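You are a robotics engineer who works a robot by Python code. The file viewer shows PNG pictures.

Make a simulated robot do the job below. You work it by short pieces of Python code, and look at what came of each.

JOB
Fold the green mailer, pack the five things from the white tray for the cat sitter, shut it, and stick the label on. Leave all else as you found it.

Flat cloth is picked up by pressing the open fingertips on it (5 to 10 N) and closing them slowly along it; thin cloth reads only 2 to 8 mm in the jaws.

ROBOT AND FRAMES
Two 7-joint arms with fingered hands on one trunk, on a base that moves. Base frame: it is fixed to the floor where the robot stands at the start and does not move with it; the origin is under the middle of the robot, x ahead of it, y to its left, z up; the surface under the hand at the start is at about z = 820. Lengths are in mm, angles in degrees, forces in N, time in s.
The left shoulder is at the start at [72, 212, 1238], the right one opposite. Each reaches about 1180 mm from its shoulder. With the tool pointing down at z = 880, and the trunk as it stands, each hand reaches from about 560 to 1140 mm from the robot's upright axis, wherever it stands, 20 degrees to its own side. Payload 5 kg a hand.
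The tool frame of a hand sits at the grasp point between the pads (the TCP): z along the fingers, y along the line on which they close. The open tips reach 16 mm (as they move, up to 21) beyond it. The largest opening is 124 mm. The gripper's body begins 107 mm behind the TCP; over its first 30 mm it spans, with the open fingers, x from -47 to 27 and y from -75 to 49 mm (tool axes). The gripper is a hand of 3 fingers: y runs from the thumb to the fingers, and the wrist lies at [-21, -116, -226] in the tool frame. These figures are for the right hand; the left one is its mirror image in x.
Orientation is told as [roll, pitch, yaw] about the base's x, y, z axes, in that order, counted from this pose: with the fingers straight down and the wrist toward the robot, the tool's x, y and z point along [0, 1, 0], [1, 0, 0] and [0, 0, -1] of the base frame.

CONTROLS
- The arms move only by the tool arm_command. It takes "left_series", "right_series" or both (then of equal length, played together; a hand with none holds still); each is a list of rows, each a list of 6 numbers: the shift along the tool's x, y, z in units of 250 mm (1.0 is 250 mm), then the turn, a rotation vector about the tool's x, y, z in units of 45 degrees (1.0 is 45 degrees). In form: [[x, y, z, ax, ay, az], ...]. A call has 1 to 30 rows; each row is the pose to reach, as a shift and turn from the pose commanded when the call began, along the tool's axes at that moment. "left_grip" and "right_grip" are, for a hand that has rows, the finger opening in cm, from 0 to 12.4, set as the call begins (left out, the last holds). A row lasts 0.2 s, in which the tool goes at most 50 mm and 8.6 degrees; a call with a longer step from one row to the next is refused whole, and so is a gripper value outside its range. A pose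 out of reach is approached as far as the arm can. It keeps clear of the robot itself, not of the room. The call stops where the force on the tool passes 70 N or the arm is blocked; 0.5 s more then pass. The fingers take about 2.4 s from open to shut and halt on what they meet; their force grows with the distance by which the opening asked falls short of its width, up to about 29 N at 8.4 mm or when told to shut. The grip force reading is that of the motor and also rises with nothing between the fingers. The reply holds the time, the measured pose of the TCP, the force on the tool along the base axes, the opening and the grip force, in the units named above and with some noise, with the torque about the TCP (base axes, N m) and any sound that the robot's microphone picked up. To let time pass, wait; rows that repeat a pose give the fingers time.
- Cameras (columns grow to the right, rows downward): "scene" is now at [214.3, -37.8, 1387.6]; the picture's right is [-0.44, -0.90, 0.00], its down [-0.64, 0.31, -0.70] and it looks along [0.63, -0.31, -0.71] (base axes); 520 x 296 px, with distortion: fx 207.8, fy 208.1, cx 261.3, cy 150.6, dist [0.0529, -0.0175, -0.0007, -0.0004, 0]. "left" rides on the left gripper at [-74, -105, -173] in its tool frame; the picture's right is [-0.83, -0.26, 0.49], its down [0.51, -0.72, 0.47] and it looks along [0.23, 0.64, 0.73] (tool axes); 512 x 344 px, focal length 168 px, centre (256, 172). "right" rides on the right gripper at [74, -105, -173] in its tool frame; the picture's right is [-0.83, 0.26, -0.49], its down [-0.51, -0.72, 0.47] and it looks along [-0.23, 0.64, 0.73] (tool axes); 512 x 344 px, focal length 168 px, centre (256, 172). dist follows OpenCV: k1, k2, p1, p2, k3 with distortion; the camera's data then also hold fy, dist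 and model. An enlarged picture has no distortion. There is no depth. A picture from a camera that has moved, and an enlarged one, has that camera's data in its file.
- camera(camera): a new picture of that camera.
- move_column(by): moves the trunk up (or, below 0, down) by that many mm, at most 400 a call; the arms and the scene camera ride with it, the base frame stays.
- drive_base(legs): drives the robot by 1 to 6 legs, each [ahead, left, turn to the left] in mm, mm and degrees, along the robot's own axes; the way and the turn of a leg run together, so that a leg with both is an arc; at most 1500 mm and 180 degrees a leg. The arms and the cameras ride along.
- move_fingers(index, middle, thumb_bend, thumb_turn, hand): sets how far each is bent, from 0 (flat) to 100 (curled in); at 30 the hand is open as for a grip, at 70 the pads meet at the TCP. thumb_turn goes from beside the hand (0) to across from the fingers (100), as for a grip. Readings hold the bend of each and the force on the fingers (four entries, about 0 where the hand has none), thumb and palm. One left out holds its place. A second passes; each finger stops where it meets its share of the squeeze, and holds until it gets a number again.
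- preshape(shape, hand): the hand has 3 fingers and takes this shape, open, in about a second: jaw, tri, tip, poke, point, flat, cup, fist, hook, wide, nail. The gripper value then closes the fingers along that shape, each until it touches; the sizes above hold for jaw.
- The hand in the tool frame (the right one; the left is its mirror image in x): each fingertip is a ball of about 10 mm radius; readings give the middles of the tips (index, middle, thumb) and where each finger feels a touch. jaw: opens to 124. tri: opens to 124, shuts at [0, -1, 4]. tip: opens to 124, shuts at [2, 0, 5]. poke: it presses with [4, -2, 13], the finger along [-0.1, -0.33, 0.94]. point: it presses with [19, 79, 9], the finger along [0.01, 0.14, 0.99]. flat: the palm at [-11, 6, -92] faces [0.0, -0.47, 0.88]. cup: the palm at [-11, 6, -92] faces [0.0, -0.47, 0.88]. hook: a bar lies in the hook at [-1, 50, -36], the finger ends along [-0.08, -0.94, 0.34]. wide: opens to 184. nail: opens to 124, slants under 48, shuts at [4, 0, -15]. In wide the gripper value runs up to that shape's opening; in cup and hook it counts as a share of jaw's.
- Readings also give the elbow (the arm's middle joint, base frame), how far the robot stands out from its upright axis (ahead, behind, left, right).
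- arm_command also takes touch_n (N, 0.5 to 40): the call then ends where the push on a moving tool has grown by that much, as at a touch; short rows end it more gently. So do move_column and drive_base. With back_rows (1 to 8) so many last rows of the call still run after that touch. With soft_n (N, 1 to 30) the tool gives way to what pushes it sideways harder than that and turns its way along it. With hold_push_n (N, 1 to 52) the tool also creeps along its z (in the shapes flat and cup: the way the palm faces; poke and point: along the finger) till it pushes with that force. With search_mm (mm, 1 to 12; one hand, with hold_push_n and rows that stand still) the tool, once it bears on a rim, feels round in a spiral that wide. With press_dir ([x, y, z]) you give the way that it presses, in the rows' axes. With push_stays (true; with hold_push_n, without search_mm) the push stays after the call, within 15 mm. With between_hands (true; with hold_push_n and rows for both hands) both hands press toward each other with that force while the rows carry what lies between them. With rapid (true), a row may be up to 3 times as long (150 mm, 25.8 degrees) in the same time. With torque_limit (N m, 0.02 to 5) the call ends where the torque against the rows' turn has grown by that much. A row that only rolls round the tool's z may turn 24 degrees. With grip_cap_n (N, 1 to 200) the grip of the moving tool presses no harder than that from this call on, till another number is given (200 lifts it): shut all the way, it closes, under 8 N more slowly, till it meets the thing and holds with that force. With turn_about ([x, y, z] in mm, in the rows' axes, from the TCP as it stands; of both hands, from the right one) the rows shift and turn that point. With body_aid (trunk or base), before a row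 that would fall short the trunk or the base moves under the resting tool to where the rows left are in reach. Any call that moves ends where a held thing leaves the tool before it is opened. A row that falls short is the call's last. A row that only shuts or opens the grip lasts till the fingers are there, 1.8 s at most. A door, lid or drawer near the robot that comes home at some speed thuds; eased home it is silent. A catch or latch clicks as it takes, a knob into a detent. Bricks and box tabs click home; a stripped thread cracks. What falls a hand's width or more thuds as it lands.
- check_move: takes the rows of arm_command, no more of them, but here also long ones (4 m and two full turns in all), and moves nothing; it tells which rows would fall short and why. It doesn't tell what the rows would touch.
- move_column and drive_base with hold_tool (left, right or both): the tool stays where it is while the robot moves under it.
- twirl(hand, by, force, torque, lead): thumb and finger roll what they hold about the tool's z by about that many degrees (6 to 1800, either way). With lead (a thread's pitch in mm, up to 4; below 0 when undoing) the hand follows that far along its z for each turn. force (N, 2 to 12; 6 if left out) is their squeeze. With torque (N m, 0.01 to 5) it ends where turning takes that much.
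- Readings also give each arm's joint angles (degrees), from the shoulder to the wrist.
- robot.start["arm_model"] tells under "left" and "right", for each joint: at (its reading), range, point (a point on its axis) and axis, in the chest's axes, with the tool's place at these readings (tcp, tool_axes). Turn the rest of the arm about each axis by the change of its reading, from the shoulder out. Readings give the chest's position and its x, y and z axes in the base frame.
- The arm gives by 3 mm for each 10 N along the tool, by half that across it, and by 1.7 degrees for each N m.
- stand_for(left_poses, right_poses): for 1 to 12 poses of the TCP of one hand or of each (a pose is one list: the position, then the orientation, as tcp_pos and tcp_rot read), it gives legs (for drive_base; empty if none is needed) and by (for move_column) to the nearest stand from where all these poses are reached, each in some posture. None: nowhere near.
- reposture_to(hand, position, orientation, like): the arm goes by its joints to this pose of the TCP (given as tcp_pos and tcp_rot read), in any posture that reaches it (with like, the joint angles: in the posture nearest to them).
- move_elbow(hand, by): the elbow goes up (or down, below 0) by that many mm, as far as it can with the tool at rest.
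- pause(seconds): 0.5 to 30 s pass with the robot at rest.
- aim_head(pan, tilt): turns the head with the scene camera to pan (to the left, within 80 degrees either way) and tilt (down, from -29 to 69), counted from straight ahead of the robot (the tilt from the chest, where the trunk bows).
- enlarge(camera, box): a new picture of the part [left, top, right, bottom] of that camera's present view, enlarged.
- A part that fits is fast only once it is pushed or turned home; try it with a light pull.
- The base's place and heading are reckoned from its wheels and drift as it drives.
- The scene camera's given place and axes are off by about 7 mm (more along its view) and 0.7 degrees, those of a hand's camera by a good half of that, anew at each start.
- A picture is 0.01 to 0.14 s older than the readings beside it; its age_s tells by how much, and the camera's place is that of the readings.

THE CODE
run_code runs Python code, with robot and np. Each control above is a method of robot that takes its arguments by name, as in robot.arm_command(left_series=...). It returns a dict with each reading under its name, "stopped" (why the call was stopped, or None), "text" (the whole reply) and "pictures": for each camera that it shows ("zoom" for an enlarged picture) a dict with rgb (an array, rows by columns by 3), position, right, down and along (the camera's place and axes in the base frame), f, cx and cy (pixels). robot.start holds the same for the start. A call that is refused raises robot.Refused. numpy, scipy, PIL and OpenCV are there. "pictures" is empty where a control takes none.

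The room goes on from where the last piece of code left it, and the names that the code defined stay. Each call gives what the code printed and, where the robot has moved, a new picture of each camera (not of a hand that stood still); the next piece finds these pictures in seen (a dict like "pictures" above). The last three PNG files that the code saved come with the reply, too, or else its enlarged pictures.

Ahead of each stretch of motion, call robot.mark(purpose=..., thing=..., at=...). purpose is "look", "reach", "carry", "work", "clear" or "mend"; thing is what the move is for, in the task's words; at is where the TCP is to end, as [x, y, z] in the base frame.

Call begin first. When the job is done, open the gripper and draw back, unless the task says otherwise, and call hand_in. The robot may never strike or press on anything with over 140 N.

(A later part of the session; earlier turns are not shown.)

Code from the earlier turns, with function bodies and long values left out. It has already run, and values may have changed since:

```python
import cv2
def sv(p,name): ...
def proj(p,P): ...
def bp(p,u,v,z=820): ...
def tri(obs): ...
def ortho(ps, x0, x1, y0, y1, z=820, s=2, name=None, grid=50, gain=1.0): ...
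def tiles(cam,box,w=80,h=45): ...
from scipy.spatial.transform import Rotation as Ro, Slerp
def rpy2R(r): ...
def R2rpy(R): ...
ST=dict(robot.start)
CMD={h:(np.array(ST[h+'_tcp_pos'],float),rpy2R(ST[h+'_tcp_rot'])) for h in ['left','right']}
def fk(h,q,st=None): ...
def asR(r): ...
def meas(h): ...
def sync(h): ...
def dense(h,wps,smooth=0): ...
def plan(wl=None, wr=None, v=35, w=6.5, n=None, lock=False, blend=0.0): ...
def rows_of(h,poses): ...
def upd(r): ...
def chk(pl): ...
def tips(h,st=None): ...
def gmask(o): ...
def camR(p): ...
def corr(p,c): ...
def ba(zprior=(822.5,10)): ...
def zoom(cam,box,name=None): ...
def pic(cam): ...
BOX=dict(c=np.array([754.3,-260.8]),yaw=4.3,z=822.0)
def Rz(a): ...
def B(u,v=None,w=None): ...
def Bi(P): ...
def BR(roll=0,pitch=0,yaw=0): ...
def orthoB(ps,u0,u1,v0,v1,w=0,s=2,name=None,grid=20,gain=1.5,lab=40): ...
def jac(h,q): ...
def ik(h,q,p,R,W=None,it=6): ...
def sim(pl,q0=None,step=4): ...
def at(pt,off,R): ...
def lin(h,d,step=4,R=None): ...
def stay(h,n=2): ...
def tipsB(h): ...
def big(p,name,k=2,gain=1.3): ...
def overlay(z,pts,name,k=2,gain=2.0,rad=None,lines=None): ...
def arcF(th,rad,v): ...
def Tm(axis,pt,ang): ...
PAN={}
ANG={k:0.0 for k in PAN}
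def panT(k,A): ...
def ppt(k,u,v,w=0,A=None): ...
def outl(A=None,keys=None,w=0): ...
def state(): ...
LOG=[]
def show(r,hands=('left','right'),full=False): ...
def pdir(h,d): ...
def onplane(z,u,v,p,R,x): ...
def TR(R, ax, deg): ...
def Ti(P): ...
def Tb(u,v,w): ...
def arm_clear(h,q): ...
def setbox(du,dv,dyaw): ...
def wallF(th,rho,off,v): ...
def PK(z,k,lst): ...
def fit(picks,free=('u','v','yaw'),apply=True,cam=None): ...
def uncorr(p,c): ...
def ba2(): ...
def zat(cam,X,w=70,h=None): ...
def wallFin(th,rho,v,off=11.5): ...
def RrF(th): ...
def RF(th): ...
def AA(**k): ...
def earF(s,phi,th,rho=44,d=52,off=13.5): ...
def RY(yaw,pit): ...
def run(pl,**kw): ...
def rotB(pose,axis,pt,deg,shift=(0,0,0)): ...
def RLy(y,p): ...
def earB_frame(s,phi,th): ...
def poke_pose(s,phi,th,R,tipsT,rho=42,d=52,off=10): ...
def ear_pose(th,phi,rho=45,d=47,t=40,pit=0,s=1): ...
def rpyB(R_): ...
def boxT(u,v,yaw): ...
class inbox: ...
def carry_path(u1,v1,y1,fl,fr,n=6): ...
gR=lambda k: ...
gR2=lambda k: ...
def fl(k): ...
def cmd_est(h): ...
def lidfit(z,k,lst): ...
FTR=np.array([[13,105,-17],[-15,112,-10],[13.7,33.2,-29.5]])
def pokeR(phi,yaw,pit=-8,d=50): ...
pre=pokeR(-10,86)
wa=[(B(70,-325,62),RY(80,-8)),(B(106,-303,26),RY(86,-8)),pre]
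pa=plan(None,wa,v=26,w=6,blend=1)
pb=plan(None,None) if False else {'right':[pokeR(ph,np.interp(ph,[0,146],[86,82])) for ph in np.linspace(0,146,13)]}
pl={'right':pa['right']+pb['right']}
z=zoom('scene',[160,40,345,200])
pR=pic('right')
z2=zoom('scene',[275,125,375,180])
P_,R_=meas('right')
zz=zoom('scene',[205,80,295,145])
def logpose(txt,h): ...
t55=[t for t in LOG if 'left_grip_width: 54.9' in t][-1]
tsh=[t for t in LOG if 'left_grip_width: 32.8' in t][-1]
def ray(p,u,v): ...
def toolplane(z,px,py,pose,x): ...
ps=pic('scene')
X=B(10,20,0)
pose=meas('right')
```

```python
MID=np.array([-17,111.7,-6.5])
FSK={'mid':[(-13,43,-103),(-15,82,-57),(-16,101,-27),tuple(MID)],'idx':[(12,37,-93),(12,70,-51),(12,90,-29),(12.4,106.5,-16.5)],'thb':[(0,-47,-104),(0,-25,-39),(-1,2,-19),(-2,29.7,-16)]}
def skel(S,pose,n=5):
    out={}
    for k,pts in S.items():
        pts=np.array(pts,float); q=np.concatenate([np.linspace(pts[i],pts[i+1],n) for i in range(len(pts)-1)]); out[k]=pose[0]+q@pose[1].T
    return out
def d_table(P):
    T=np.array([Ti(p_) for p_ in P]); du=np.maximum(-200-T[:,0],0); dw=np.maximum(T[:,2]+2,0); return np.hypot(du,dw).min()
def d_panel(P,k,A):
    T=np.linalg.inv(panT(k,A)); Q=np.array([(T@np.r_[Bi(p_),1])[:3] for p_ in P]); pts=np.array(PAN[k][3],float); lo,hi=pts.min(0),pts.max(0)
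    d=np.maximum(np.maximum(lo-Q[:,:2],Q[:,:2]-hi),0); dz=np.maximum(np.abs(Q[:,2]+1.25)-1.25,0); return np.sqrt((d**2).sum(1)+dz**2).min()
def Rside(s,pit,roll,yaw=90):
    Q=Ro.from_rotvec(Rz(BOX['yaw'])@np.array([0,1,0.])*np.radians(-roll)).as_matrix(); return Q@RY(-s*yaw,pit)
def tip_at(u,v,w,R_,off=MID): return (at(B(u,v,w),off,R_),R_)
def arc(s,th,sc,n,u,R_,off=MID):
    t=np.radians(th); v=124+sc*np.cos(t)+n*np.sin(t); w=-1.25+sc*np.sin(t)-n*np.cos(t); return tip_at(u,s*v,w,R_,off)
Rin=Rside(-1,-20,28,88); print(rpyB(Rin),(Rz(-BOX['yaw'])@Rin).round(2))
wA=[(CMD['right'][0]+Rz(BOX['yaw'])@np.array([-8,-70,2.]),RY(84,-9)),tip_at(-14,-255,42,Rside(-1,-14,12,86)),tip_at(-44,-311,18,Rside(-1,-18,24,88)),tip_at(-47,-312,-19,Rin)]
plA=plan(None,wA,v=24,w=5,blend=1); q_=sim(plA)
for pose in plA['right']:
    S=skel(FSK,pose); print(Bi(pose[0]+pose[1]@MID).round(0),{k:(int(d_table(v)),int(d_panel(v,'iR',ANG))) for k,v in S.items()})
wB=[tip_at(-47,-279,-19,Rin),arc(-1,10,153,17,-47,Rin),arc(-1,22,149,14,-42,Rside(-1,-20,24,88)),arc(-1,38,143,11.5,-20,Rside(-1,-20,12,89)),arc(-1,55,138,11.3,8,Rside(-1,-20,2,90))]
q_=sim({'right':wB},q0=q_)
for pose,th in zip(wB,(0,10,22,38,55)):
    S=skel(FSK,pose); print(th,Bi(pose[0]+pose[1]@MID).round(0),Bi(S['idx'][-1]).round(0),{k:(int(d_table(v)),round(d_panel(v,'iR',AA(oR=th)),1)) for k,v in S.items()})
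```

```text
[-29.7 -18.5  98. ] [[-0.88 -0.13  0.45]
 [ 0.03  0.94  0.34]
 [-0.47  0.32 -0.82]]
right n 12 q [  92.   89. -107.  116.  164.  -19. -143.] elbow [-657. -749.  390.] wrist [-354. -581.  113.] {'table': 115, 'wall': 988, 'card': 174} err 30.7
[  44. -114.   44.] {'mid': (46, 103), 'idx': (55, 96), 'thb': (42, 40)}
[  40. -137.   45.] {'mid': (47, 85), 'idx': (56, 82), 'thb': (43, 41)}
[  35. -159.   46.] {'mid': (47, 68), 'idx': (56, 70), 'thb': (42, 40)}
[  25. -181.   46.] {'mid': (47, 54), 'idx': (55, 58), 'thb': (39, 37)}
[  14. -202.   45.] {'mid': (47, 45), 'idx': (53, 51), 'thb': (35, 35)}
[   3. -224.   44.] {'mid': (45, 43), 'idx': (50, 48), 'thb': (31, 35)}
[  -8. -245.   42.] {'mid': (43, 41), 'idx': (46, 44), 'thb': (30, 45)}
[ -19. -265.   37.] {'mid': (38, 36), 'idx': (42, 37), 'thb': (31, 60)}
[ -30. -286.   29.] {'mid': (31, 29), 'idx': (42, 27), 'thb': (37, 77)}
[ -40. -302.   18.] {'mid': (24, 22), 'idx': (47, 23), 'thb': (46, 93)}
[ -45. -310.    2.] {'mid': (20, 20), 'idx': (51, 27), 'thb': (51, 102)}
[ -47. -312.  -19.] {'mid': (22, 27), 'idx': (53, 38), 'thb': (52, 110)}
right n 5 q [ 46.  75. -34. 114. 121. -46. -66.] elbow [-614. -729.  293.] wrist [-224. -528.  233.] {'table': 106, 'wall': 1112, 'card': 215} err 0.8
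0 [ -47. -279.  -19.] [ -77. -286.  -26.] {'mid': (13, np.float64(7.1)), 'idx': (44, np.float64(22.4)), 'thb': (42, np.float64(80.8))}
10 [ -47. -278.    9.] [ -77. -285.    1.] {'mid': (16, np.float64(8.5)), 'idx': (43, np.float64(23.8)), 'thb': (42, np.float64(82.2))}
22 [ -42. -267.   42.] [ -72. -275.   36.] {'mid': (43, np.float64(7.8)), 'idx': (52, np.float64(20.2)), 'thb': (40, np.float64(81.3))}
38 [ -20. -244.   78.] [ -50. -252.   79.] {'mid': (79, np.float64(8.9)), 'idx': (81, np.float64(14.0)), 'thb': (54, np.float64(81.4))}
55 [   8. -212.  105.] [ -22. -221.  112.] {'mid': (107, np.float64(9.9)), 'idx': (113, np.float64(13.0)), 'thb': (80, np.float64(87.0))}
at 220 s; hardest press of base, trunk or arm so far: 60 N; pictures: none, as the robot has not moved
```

```python
for pit,roll,yaw in [(-10,20,88),(-10,10,88),(-8,22,78),(-15,15,80),(-5,25,90),(-10,20,100)]:
    Rin=Rside(-1,pit,roll,yaw)
    wA=[(CMD['right'][0]+Rz(BOX['yaw'])@np.array([-8,-70,2.]),RY(84,-8)),tip_at(-14,-255,42,Rside(-1,(pit-8)/2,roll*.4,(yaw+84)/2)),tip_at(-44,-311,18,Rside(-1,pit,roll*.85,yaw)),tip_at(-47,-312,-21,Rin)]
    plA=plan(None,wA,v=24,w=5,blend=1); print(pit,roll,yaw); q_=sim(plA)
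    pose=tip_at(-47,-279,-21,Rin); S=skel(FSK,pose); print('   ',Bi(S['idx'][-1]).round(0),{k:(int(d_table(v)),float(round(d_panel(v,'iR',ANG),1))) for k,v in S.items()})
    rr=robot.check_move(right_series=rows_of('right',plA['right'])); print('   ',rr['text'][:300])
```

```text
-10 20 88
right n 12 q [  32.   91.  -46.  121.  135.  -14. -104.] elbow [-663. -750.  406.] wrist [-360. -563.  143.] {'table': 138, 'wall': 987, 'card': 174} err 0.2
    [ -78. -285.  -23.] {'mid': (13, 4.0), 'idx': (44, 17.2), 'thb': (51, 77.1)}
    every row is in reach
right fingertips at the last pose, as now bent (base frame): [[525.0, -606.0, 799.0], [558.0, -606.0, 801.0], [523.0, -684.0, 790.0]]
-10 10 88
right n 12 q [ 31.  89. -40. 118. 127. -25. -88.] elbow [-660. -749.  390.] wrist [-331. -572.  152.] {'table': 125, 'wall': 987, 'card': 174} err 0.0
    [ -78. -285.  -17.] {'mid': (13, 3.6), 'idx': (44, 11.9), 'thb': (52, 76.1)}
    every row is in reach
right fingertips at the last pose, as now bent (base frame): [[525.0, -606.0, 804.0], [558.0, -606.0, 801.0], [521.0, -683.0, 793.0]]
-8 22 78
right n 12 q [ 56.  93. -75. 126. 108.  -0. -74.] elbow [-676. -751.  411.] wrist [-404. -538.  132.] {'table': 154, 'wall': 987, 'card': 174} err 0.2
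    [ -78. -279.  -24.] {'mid': (13, 3.5), 'idx': (43, 18.0), 'thb': (63, 74.5)}
    every row is in reach
right fingertips at the last pose, as now bent (base frame): [[525.0, -600.0, 798.0], [558.0, -607.0, 801.0], [511.0, -676.0, 787.0]]
-15 15 80
right n 12 q [ 100.   91. -117.  120.  164.  -13. -126.] elbow [-671. -750.  394.] wrist [-379. -569.  115.] {'table': 136, 'wall': 987, 'card': 174} err 0.1
    [ -78. -281.  -21.] {'mid': (13, 5.6), 'idx': (44, 16.3), 'thb': (59, 77.1)}
    every row is in reach
right fingertips at the last pose, as now bent (base frame): [[525.0, -602.0, 801.0], [558.0, -607.0, 801.0], [514.0, -677.0, 782.0]]
-5 25 90
right n 12 q [ 33.  93. -46. 125. 101. -11. -74.] elbow [-665. -750.  418.] wrist [-369. -543.  161.] {'table': 154, 'wall': 987, 'card': 174} err 0.0
    [ -78. -285.  -25.] {'mid': (13, 2.3), 'idx': (44, 18.2), 'thb': (50, 75.5)}
    every row is in reach
right fingertips at the last pose, as now bent (base frame): [[525.0, -606.0, 797.0], [558.0, -606.0, 801.0], [523.0, -684.0, 797.0]]
-10 20 100
right n 12 q [ 32.  87. -37. 116. 122. -31. -97.] elbow [-657. -748.  373.] wrist [-309. -574.  162.] {'table': 119, 'wall': 986, 'card': 174} err 0.0
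    [ -76. -291.  -22.] {'mid': (13, 3.6), 'idx': (44, 17.9), 'thb': (36, 76.9)}
    every row is in reach
right fingertips at the last pose, as now bent (base frame): [[525.0, -612.0, 800.0], [558.0, -606.0, 801.0], [539.0, -689.0, 796.0]]
at 220 s; hardest press of base, trunk or arm so far: 60 N; pictures: scene
```

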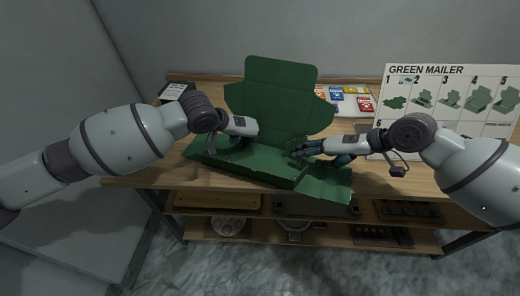

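```python
Rin=Rside(-1,-12,10,96)
wA=[(CMD['right'][0]+Rz(BOX['yaw'])@np.array([-8,-70,2.]),RY(85,-8)),tip_at(-16,-258,42,Rside(-1,-10,4,90)),tip_at(-46,-314,16,Rside(-1,-12,9,95)),tip_at(-53,-312,-10,Rin),tip_at(-53,-292,-30,Rin),tip_at(-53,-270,-41,Rin)]
plA=plan(None,wA,v=19,w=5,blend=0); q_=sim(plA)
for pose in plA['right'][-9:]:
    S=skel(FSK,pose); print(Bi(pose[0]+pose[1]@MID).round(0),{k:(int(d_table(v)),int(d_panel(v,'iR',ANG))) for k,v in S.items()})
wB=[arc(-1,10,144,31,-53,Rin),arc(-1,22,143,23,-47,Rside(-1,-14,10,96)),arc(-1,38,141,15,-20,Rside(-1,-17,6,94)),arc(-1,55,138,11.5,8,Rside(-1,-20,2,90))]
q_=sim({'right':wB},q0=q_)
for pose,th in zip(wB,(10,22,38,55)):
    S=skel(FSK,pose); print(th,Bi(pose[0]+pose[1]@MID).round(0),Bi(S['idx'][-1]).round(0),{k:(int(d_table(v)),float(round(d_panel(v,'iR',AA(oR=th)),1))) for k,v in S.items()})
ok=all(d_table(v)>12.5 for pose in plA['right'] for v in skel(FSK,pose).values())
if ok:
    robot.mark(purpose='reach',thing='underside of the right side wall',at=[float(x) for x in wA[-1][0]])
    r=run(plA,goon=True); state(); print(tipsB('right'))
    ANG['eBR']=76
    z=zoom('scene',[230,100,400,230]); overlay(z,[],'b',2.0,1.4,lines=outl())
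```

```text
right n 17 q [ 35.  79. -38. 114. 116. -37. -84.] elbow [-646. -736.  309.] wrist [-290. -545.  129.] {'table': 82, 'wall': 983, 'card': 172} err 0.0
[ -13. -252.   42.] {'mid': (44, 42), 'idx': (51, 49), 'thb': (40, 57)}
[ -21. -268.   37.] {'mid': (39, 37), 'idx': (48, 43), 'thb': (39, 68)}
[ -30. -284.   30.] {'mid': (31, 29), 'idx': (47, 35), 'thb': (40, 80)}
[ -39. -300.   22.] {'mid': (27, 24), 'idx': (51, 33), 'thb': (46, 95)}
[ -47. -314.   13.] {'mid': (27, 27), 'idx': (57, 38), 'thb': (53, 107)}
[ -52. -312.   -6.] {'mid': (27, 23), 'idx': (58, 33), 'thb': (56, 106)}
[ -53. -301.  -21.] {'mid': (25, 20), 'idx': (56, 27), 'thb': (54, 98)}
[ -53. -287.  -33.] {'mid': (21, 17), 'idx': (52, 28), 'thb': (49, 89)}
[ -53. -270.  -41.] {'mid': (16, 11), 'idx': (47, 27), 'thb': (45, 79)}
right n 4 q [ 46.  75. -33. 114. 121. -46. -66.] elbow [-615. -729.  293.] wrist [-224. -528.  233.] {'table': 111, 'wall': 1112, 'card': 215} err 0.0
10 [ -53. -271.   -7.] [ -83. -281.   -3.] {'mid': (17, 10.3), 'idx': (48, 25.1), 'thb': (45, 79.2)}
22 [ -47. -265.   31.] [ -76. -276.   34.] {'mid': (34, 10.4), 'idx': (54, 22.2), 'thb': (43, 80.9)}
38 [ -20. -244.   74.] [ -49. -254.   79.] {'mid': (75, 10.8), 'idx': (81, 15.9), 'thb': (56, 82.4)}
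55 [   8. -213.  105.] [ -22. -221.  112.] {'mid': (107, 10.1), 'idx': (113, 13.2), 'thb': (80, 87.2)}
R B [-54.3, -378.8, -72.1] r [-10.0, -10.6, 97.5] F [0.4, -0.6, 0.1] w 62.7 gf 0.1 ff [0.0, 0.1, 0.1, 0.0, 0.0, 0.1]
  > left_touch: [[-12.4, 1.7, 11.6], [15.3, 0.0, 3.9], [1.8, -5.0, 4.7]]
left B [43.1 92.8 21.2] rot [ 22.6  -1.8 -52.1] F [2.3, -1.3, 22.7] T [-0.13, 0.02, 0.02] ff [30.0, 7.2, 0.0, 0.1, 19.4, 0.0] tips [[-8.3, 3.6, 3.8], [14.9, 6.6, 5.2], [2.2, -12.1, 2.8]] q [79.4, 46.4, -65.0, 110.1, 52.1, -52.4, -14.7]
right B [ -54.3 -378.8  -72.1] rot [-10.  -10.6  97.5] F [0.4, -0.6, 0.1] T [0.01, -0.01, -0.01] ff [0.0, 0.1, 0.1, 0.0, 0.0, 0.1] tips [[12.4, 106.5, -16.5], [-15.9, 114.8, -10.2], [-1.4, 28.8, -16.8]] q [35.3, 79.4, -39.1, 114.4, 115.9, -36.2, -83.3]
[[ -82.6 -279.5  -38.7]
 [ -55.  -267.4  -38.4]
 [ -59.1 -354.   -50.3]]
at 224 s; hardest press of base, trunk or arm so far: 60 N; pictures: scene, right, b.png
```

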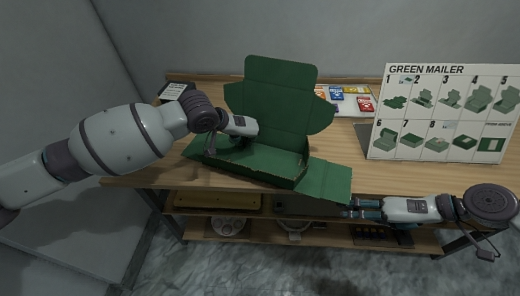

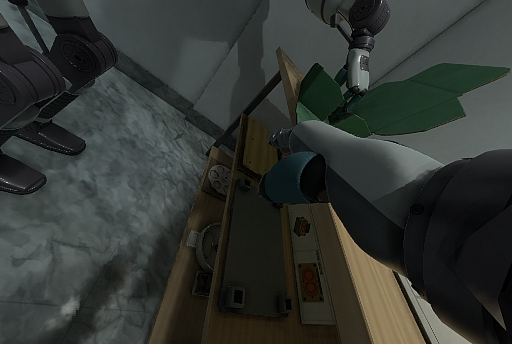

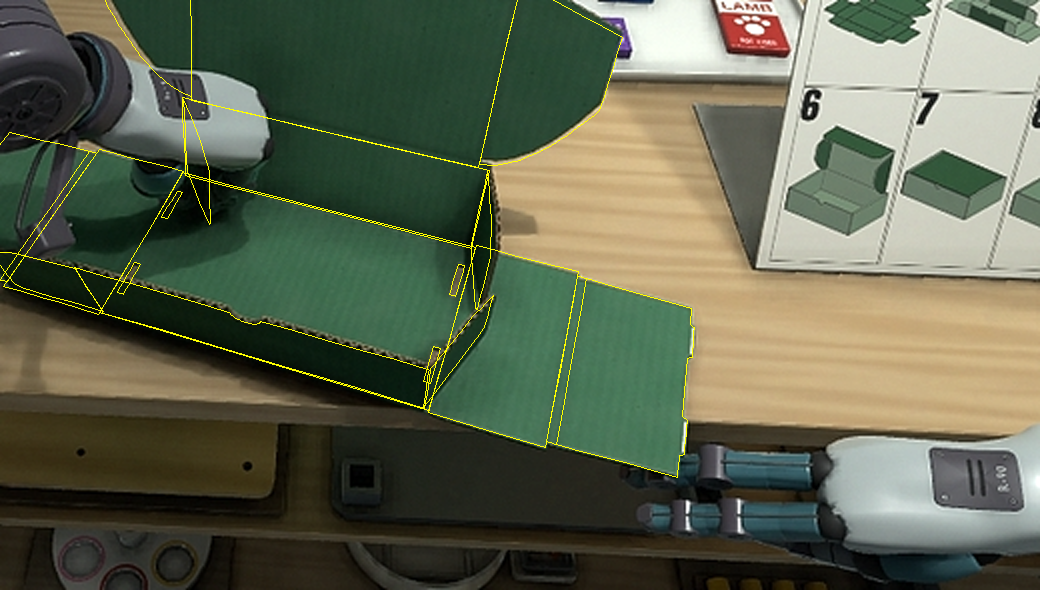

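```python
ANG['eBR']=70
pl=plan(None,wB,v=13,w=4,blend=1); print(len(pl['right']))
robot.mark(purpose='work',thing='raise the right side wall',at=[float(x) for x in wB[-1][0]])
r=run(pl,goon=True); state(); print(tipsB('right'))
z=zoom('scene',[200,70,370,200]); overlay(z,[],'b',2.0,1.4,lines=outl(AA(oR=55,eBR=80,eFR=78)))
pR=pic('right'); overlay(pR,[],'c',2,1.8,lines=outl(AA(oR=55,eBR=80,eFR=78)))
```

```text
13
R B [-6.8, -315.5, 62.1] r [-2.2, -20.0, 91.1] F [0.1, -0.9, 0.5] w 64.2 gf 0.9 ff [0.0, 0.8, 0.0, 0.0, 0.0, 0.0]
  > left_touch: [[-11.5, 2.9, 10.5], [15.7, -0.4, 4.2], [0.8, -5.9, 3.3]]
  > right_touch: [-, [-17.7, 124.7, -7.9], -]
left B [43.1 92.8 21.2] rot [ 22.6  -1.8 -52.1] F [2.2, -1.5, 23.7] T [-0.13, 0.02, 0.05] ff [30.1, 7.0, 0.1, 0.1, 19.6, 0.1] tips [[-8.3, 3.6, 3.8], [14.9, 6.6, 5.2], [2.2, -12.1, 2.8]] q [79.4, 46.4, -65.1, 110.0, 52.1, -52.3, -14.7]
right B [  -6.8 -315.5   62.1] rot [ -2.2 -20.   91.1] F [0.1, -0.9, 0.5] T [0.01, -0.02, 0.0] ff [0.0, 0.8, 0.0, 0.0, 0.0, 0.0] tips [[12.4, 106.5, -16.5], [-19.6, 114.7, -10.3], [-1.1, 27.7, -15.5]] q [47.5, 75.8, -34.8, 114.3, 121.8, -46.0, -67.0]
[[ -21.7 -221.1  113.6]
 [  10.3 -211.1  111.7]
 [  -6.7 -294.7   86.2]]
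at 228 s; hardest press of base, trunk or arm so far: 60 N; pictures: scene, right, b.png, c.png
```

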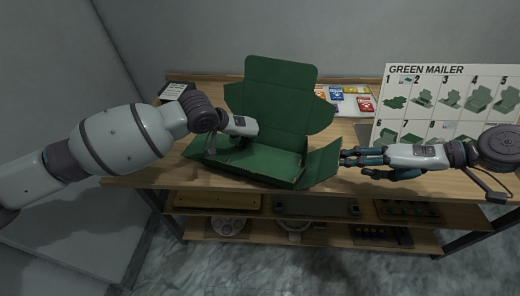

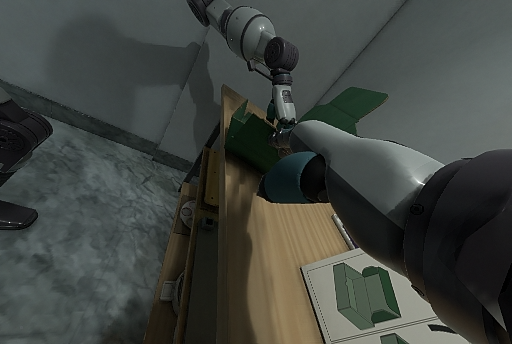

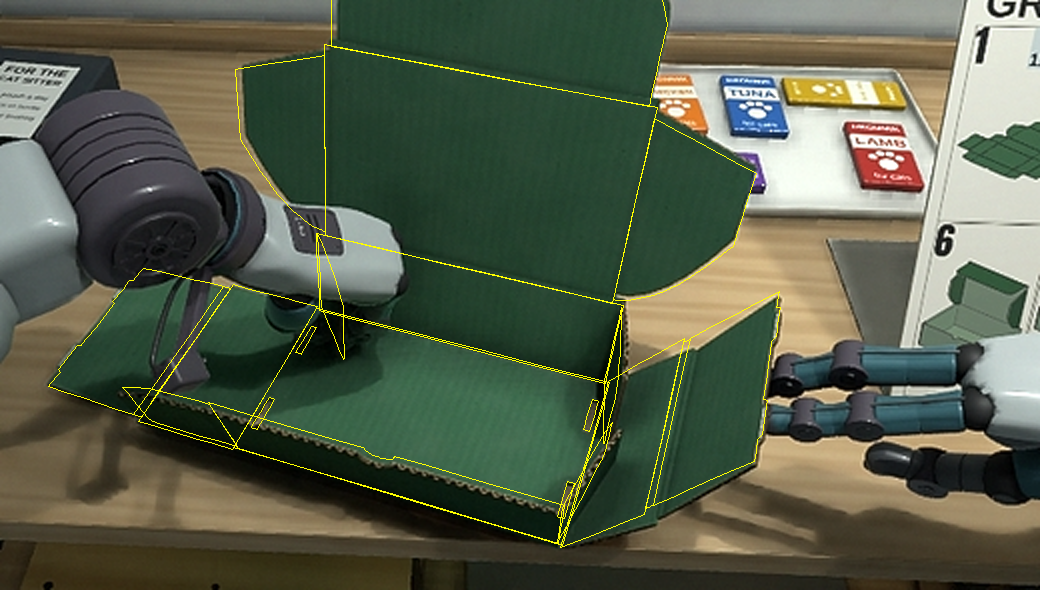

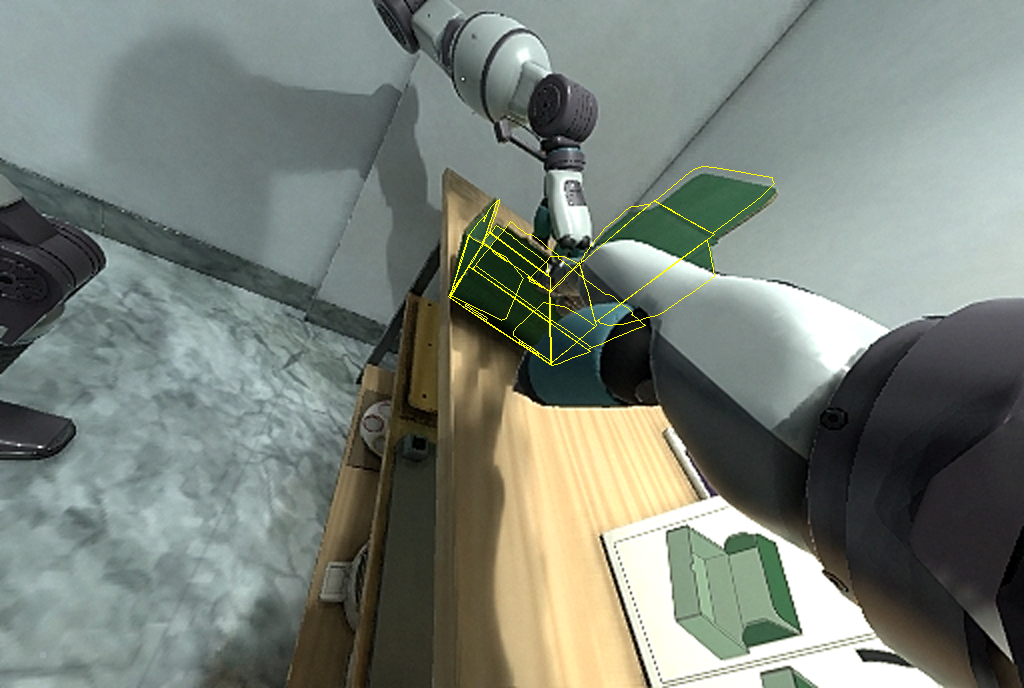

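```python
JM=np.array([-15.5,39,4.7])
wC=[(B(-7,-245,98),RY(90,-21)),tip_at(8,-128,128,RY(90,-22),JM)]
pl=plan(None,wC,n=11,blend=1); sim(pl)
robot.mark(purpose='work',thing='raise the right side wall',at=[float(x) for x in wC[-1][0]])
r=run(pl,goon=True,right_grip=5.8,grip_cap_n=30); state(); print(tipsB('right'))
A_=AA(oR=88,sR=8,iR=5,eBR=90,eFR=90)
z=zoom('scene',[200,70,370,200]); overlay(z,[],'b',2.0,1.4,lines=outl(A_))
pL=pic('left'); overlay(pL,[],'c',2,1.8,lines=outl(A_))
```

```text
right n 11 q [ 64.  61. -43. 118. 102. -48. -39.] elbow [-512. -677.  229.] wrist [-178. -392.  284.] {'table': 168, 'wall': 976, 'card': 204} err 0.3
R B [-7.6, -167.8, 118.1] r [0.3, -22.2, 89.7] F [-0.4, -1.6, 0.0] w 57.8 gf 0.1 ff [0.0, 0.8, 0.1, 0.1, 0.1, 0.1]
  > left_touch: [[-11.9, 1.4, 10.7], [16.0, 0.7, 4.2], [1.0, -5.6, 4.2]]
  > right_touch: [-, [-16.8, 62.5, -1.1], -]
left B [43.1 92.8 21.2] rot [ 22.6  -1.8 -52.1] F [2.3, -1.2, 23.0] T [-0.13, 0.05, 0.05] ff [30.4, 6.9, 0.0, 0.1, 19.6, 0.0] tips [[-8.3, 3.6, 3.8], [14.9, 6.6, 5.2], [2.2, -12.1, 2.8]] q [79.4, 46.4, -65.1, 110.0, 52.1, -52.3, -14.7]
right B [  -7.6 -167.8  118.1] rot [  0.3 -22.2  89.7] F [-0.4, -1.6, 0.0] T [0.03, -0.02, -0.02] ff [0.0, 0.8, 0.1, 0.1, 0.1, 0.1] tips [[8.5, 38.4, 5.3], [-15.5, 38.5, 4.8], [-0.7, -39.8, 3.3]] q [63.6, 60.5, -42.2, 117.4, 102.1, -48.7, -39.4]
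[[ -16.  -130.2  127.7]
 [   8.  -130.4  128.1]
 [  -7.1 -203.4  100. ]]
at 231 s; hardest press of base, trunk or arm so far: 60 N; pictures: scene, right, b.png, c.png
```

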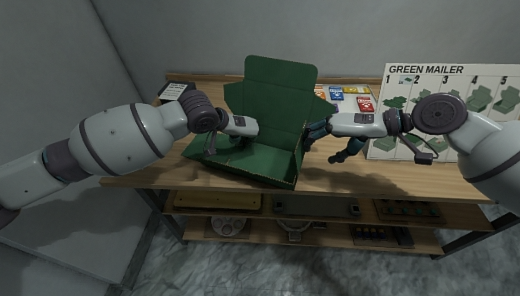

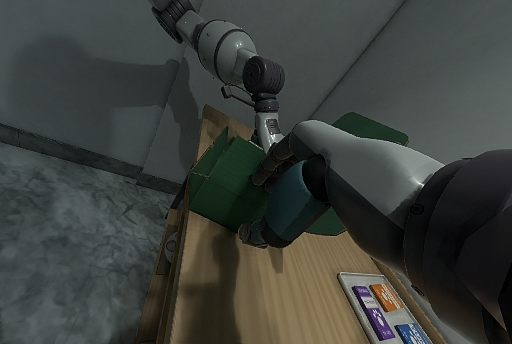

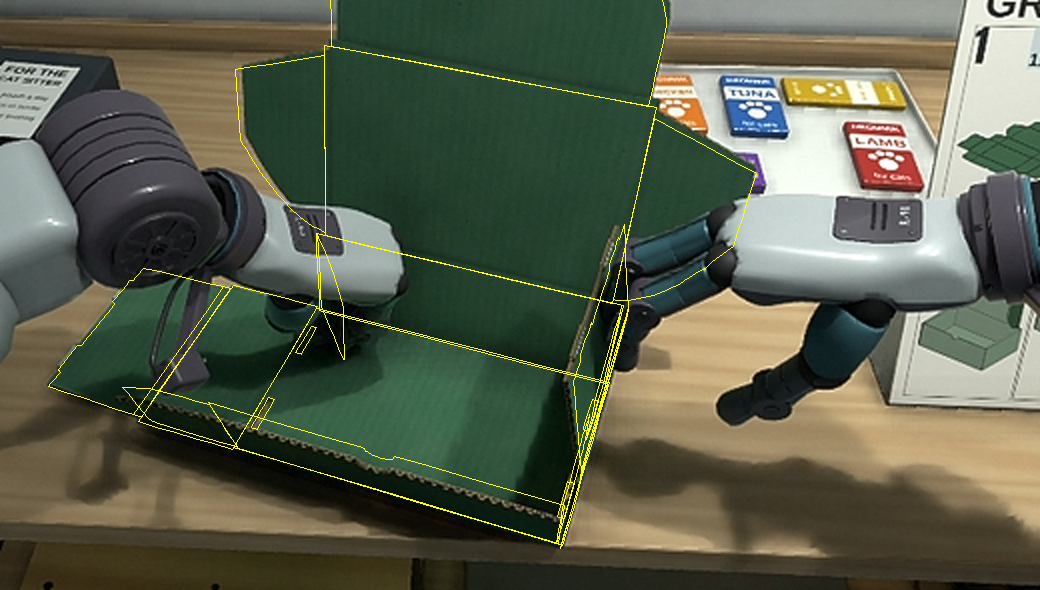

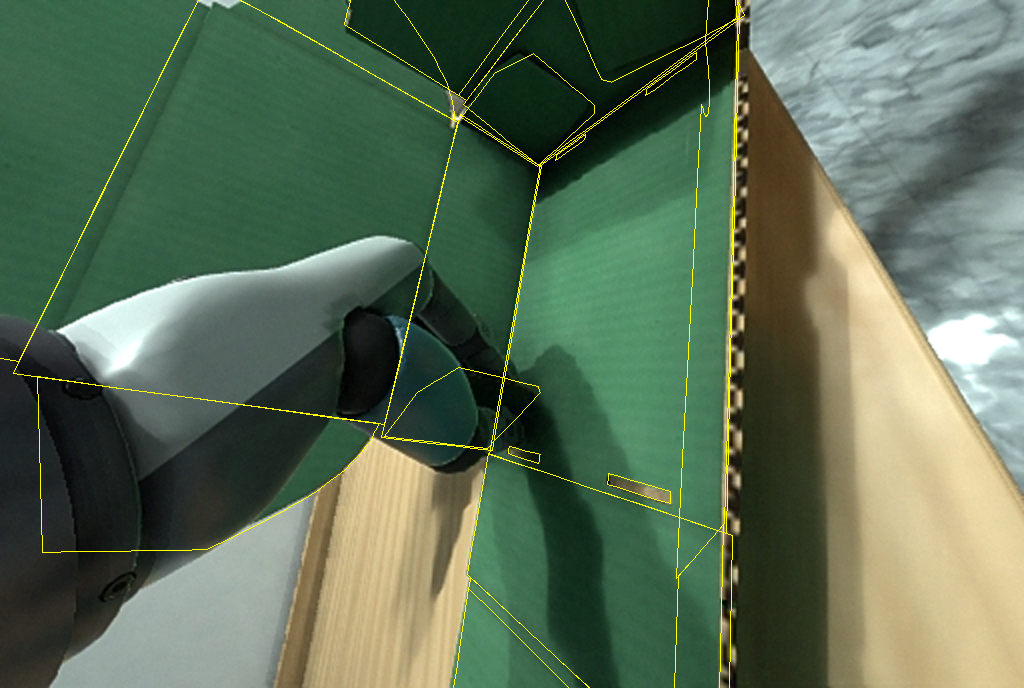

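```python
JT=np.array([-0.7,-39.8,3.3])
def thumb_at(v,w,pit,u=-7,off=None): 
    R_=RY(90,pit); return (at(B(u,v,w),JT if off is None else off,R_),R_)
wD=[tip_at(8,-102,120,RY(90,-23),JM),tip_at(8,-82,106,RY(90,-24),JM),thumb_at(-137,57,-24),thumb_at(-136,52,-9)]
for pose in wD: print(Bi(pose[0]).round(0),Bi(pose[0]+pose[1]@JM).round(0),Bi(pose[0]+pose[1]@JT).round(0))
pl=plan(None,wD,v=8,w=3.5,blend=1); sim(pl)
robot.mark(purpose='work',thing='roll the right inner wall over the ears',at=[float(x) for x in wD[-1][0]])
r=run(pl,goon=True); state(); print(tipsB('right'))
A_=AA(oR=90,sR=60,iR=55,eBR=90,eFR=90,F=80)
z=zoom('scene',[230,100,350,200]); overlay(z,[],'b',2.0,1.8,lines=outl(A_))
pL=pic('left'); overlay(pL,[],'c',2,2.2,lines=outl(A_))
```

```text
[  -7. -140.  109.] [   8. -102.  120.] [  -7. -175.   90.]
[  -8. -120.   94.] [  8. -82. 106.] [  -7. -155.   75.]
[  -8. -102.   76.] [  8. -64.  88.] [  -7. -137.   57.]
[ -8. -97.  61.] [  8. -58.  63.] [  -7. -136.   52.]
right n 15 q [ 73.  49. -54. 114.  82. -58. -24.] elbow [-434. -616.  199.] wrist [-146. -285.  266.] {'table': 144, 'wall': 870, 'card': 176} err 0.1
!! off right 29.2 4.3
R B [-8.3, -98.2, 90.7] r [-0.8, -13.2, 90.0] F [-5.7, -17.3, 54.6] w 55.6 gf 0.1 ff [29.1, 25.0, 0.1, 0.0, 0.0, 0.0]
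  > left_touch: [[-12.7, 1.4, 11.3], [15.7, 0.0, 3.8], [1.6, -5.0, 4.2]]
  > right_touch: [[14.0, 34.2, 15.5], [-10.5, 37.3, 16.4], -]
left B [41.2 92.2 20.3] rot [ 23.   -1.8 -52.1] F [10.4, 1.5, 24.6] T [-0.13, -0.02, 0.04] ff [30.8, 6.8, 0.0, 0.0, 18.9, 0.1] tips [[-8.3, 3.6, 3.8], [14.9, 6.6, 5.2], [2.2, -12.1, 2.8]] q [79.0, 46.3, -65.1, 109.5, 51.8, -51.8, -15.0]
right B [ -8.3 -98.2  90.7] rot [ -0.8 -13.2  90. ] F [-5.7, -17.3, 54.6] T [1.96, -0.3, 0.08] ff [29.1, 25.0, 0.1, 0.0, 0.0, 0.0] tips [[9.2, 34.3, 3.8], [-16.2, 39.3, 5.2], [-0.7, -39.8, 3.3]] q [72.8, 50.5, -52.0, 114.9, 85.3, -54.9, -25.5]
[[ -17.4  -64.    94.7]
 [   8.   -58.8   94.8]
 [  -7.5 -136.2   78.4]]
at 234 s; hardest press of base, trunk or arm so far: 60 N; pictures: scene, right, b.png, c.png
```

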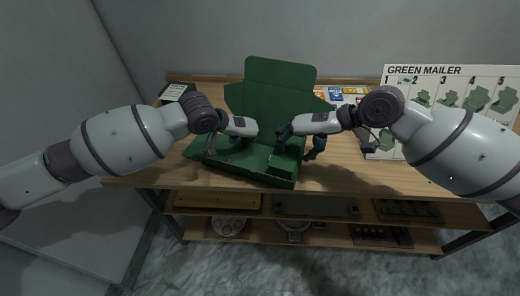

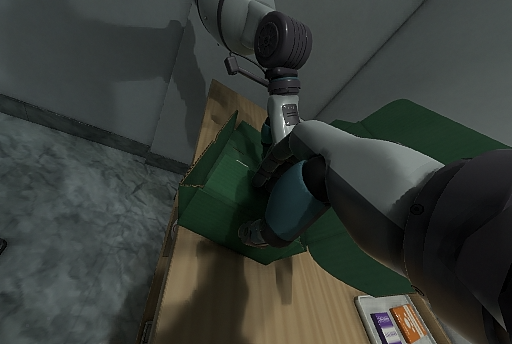

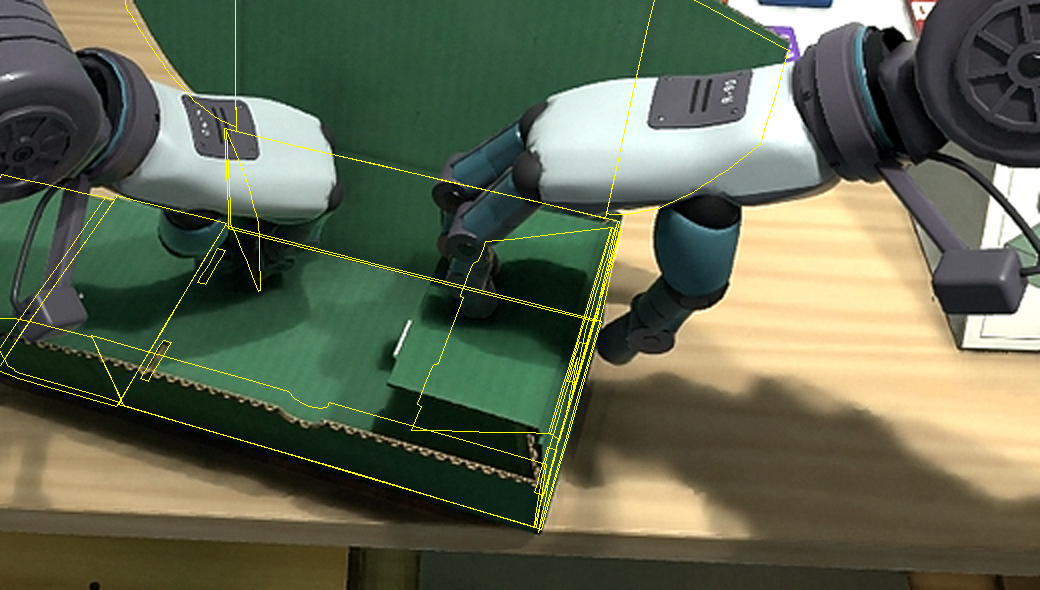

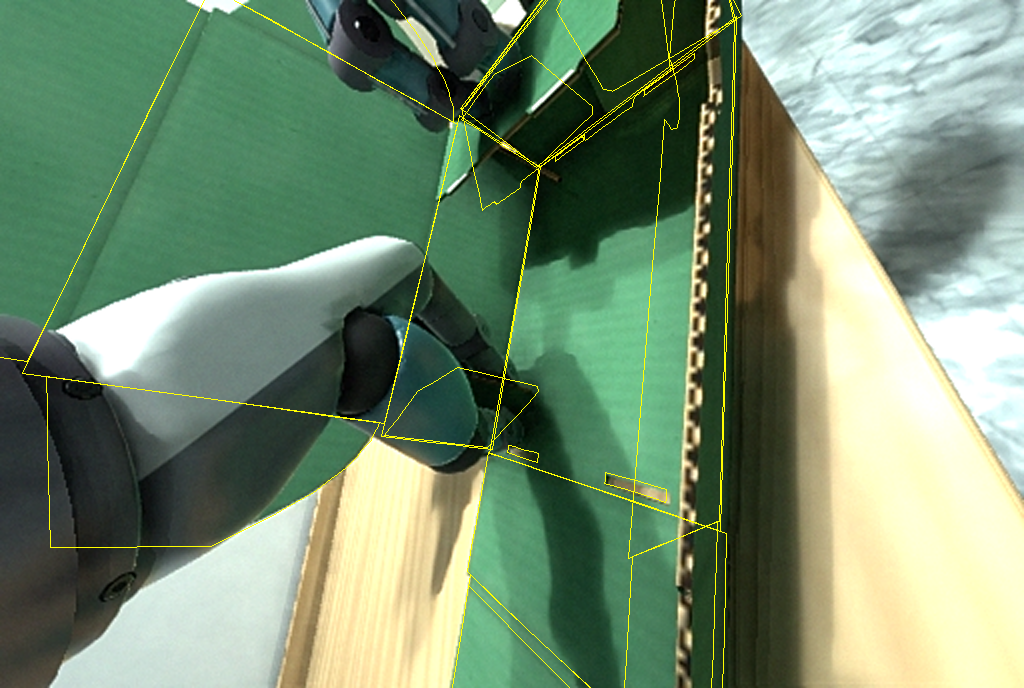

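```python
z3=zoom('left',[190,0,390,140]); big(z3,'c',1.3,2.6)
z4=zoom('right',[165,130,305,280]); big(z4,'a',1.3,2.2)
z2=zoom('scene',[255,130,320,195]); big(z2,'b',1.6,2.2)
print(z3['rgb'].shape,z4['rgb'].shape,z2['rgb'].shape)
```

```text
(344, 512, 3) (344, 512, 3) (295, 520, 3)
at 234 s; hardest press of base, trunk or arm so far: 60 N; pictures: c.png, a.png, b.png
```

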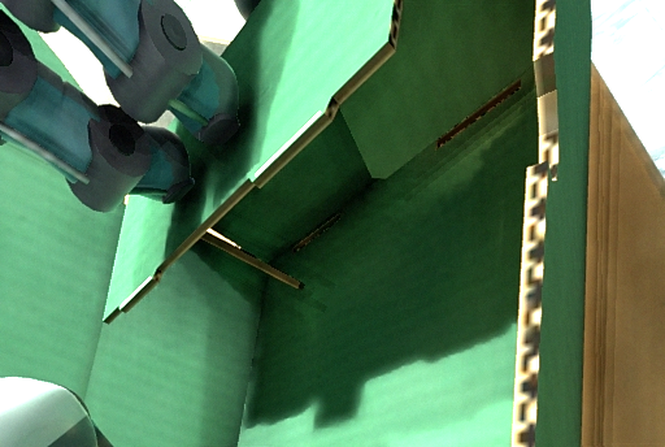

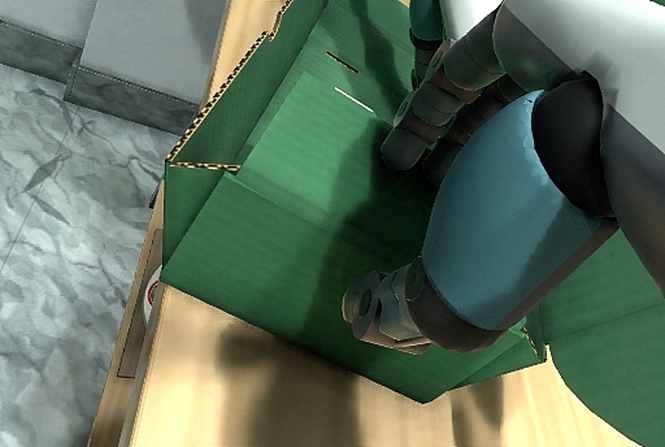

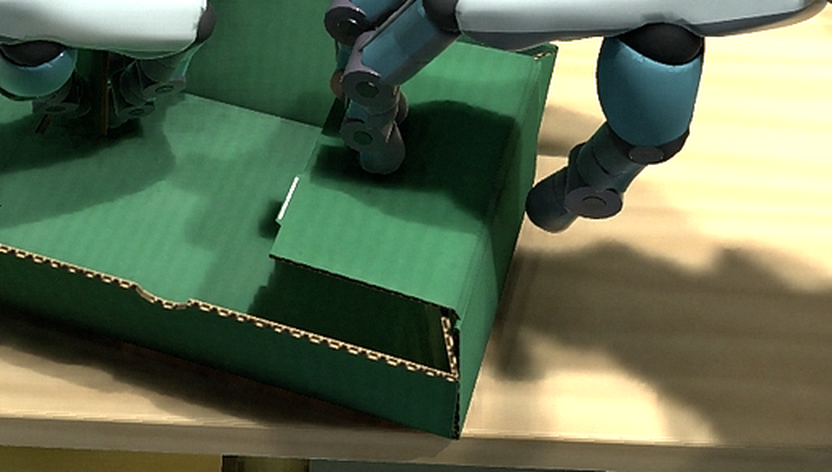

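```python
def T2(*obs):
    X,e=tri([(z_,(a-k/2)/k,(b-k/2)/k) for z_,k,a,b in obs]); return Bi(X).round(1).tolist(),np.round(e,1).tolist()
print('roof front free corner',T2((z2,1.6,272,256),(z4,1.3,303,69)))
print('hinge2 front',T2((z2,1.6,455,308),(z4,1.3,237,172)))
print('front wall top right',T2((z2,1.6,455,377),(z4,1.3,170,163)))
print('base corner',T2((z2,1.6,457,437),(z4,1.3,163,283)))
print('tab front, front end',T2((z2,1.6,281,220),(z4,1.3,335,88),(z3,1.3,330,110)))
for nm,a,b,w in [('rear ear far bottom',303,287,2),('base corner',266,260,0),('slot end a',296,250,0),('slot end b',341,214,0)]:
    print(nm,Bi(bp(z3,a/1.3,b/1.3,822+w)).round(1))
for phi in (110,125,140):
    pass
A_=AA(oR=90,sR=45,iR=45,eBR=130,eFR=90,F=72,Bk=85)
overlay(z3,[],'c',1.6,2.6,lines=outl(A_,keys=['base','Bk','eBR','eFR','iR','oR','F']))
overlay(z2,[],'b',1.6,2.2,lines=outl(A_,keys=['base','Bk','eBR','eFR','iR','oR','F']))
overlay(z4,[],'a',1.6,2.2,lines=outl(A_,keys=['base','Bk','eBR','eFR','iR','oR','F']))
```

```text
roof front free corner ([-74.2, -36.9, 83.7], [0.4, 0.4])
hinge2 front ([-75.5, -113.4, 81.7], [1.6, 1.6])
front wall top right ([-99.5, -119.7, 73.4], [0.0, 0.0])
base corner ([-77.3, -123.7, -2.5], [0.1, 0.1])
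tab front, front end ([-54.8, -34.1, 81.9], [0.5, 0.5, 0.8])
rear ear far bottom [ 40.4 -86.3   2. ]
base corner [  78.4 -125.6    0. ]
slot end a [  53.  -116.6    0. ]
slot end b [  23.3 -118.5    0. ]
at 234 s; hardest press of base, trunk or arm so far: 60 N; pictures: c.png, b.png, a.png
```

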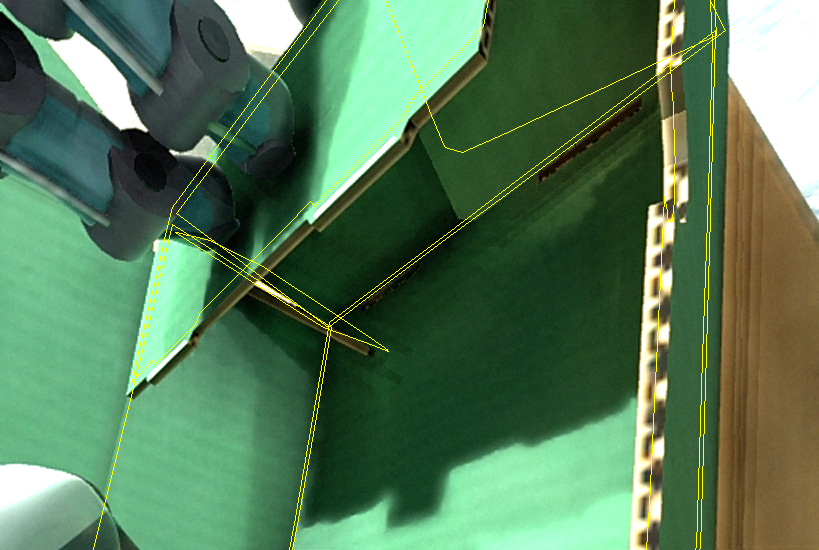

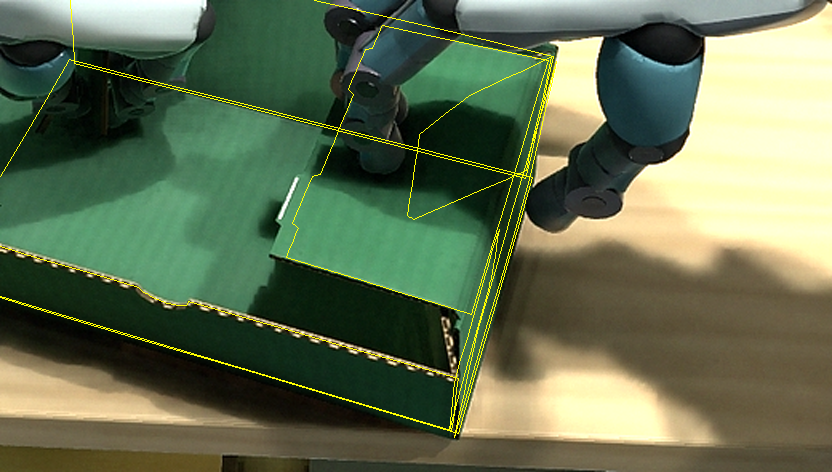

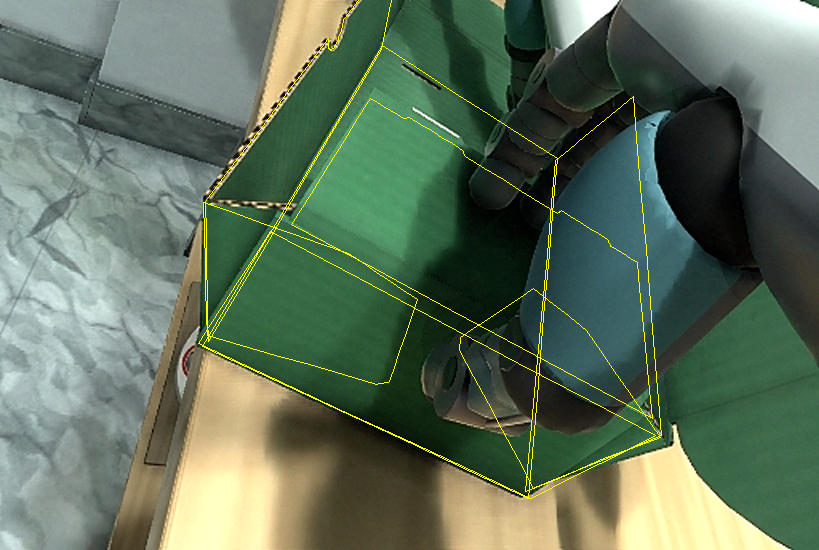

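```python
print(Bi(CMD['right'][0]),rpyB(CMD['right'][1]))
w1=[tip_at(8,-63,88,RY(90,-17),JM),tip_at(8,-70,99,RY(90,-24),JM)]
pl=plan(None,w1,v=8,w=4)
robot.mark(purpose='mend',thing='ease off the right inner wall, propped by the ears',at=[float(x) for x in w1[-1][0]])
r=run(pl,goon=True,hold=1); state(); print(tipsB('right'))
A_=AA(oR=88,sR=45,iR=42,eBR=90,eFR=90,F=73,Bk=84.5); KS=['base','Bk','eBR','eFR','iR','oR','F']
z3=zoom('left',[190,0,390,140]); overlay(z3,[],'c',1.6,2.6,lines=outl(A_,keys=KS))
z4=zoom('right',[155,130,315,280]); overlay(z4,[],'a',1.6,2.2,lines=outl(A_,keys=KS))
z2=zoom('scene',[255,130,320,195]); overlay(z2,[],'b',1.6,2.2,lines=outl(A_,keys=KS))
```

```text
[ -8.253044   -98.23921681  90.7       ] [ -0.8 -13.2  90. ]
!! off right 8.3 0.7
R B [-7.8, -104.6, 79.7] r [-0.6, -23.6, 90.0] F [-6.1, -6.6, 39.6] w 62.4 gf 0.1 ff [2.0, 36.7, 0.1, 0.0, 0.0, 0.1]
  > left_touch: [[-12.0, 2.0, 10.9], [15.6, -0.5, 3.6], [1.9, -5.1, 3.9]]
  > right_touch: [[13.0, 41.4, 15.5], [-12.7, 44.0, 16.3], -]
left B [41.3 92.4 20.3] rot [ 22.8  -1.9 -52.1] F [7.7, -0.8, 22.7] T [-0.15, -0.02, 0.0] ff [29.0, 7.3, 0.1, 0.0, 18.5, 0.1] tips [[-8.3, 3.6, 3.8], [14.9, 6.6, 5.2], [2.2, -12.1, 2.8]] q [79.1, 46.3, -65.1, 109.6, 52.0, -51.8, -15.0]
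right B [  -7.8 -104.6   79.7] rot [ -0.6 -23.6  90. ] F [-6.1, -6.6, 39.6] T [1.72, -0.81, 0.15] ff [2.0, 36.7, 0.1, 0.0, 0.0, 0.1] tips [[8.5, 40.2, 5.1], [-16.2, 45.0, 5.9], [-0.7, -39.8, 3.3]] q [64.8, 53.1, -47.3, 114.2, 94.8, -45.4, -37.5]
[[ -16.3  -65.7   91. ]
 [   8.4  -61.    92.5]
 [  -7.  -139.7   60.7]]
at 235 s; hardest press of base, trunk or arm so far: 60 N; pictures: scene, right, c.png, a.png, b.png
```

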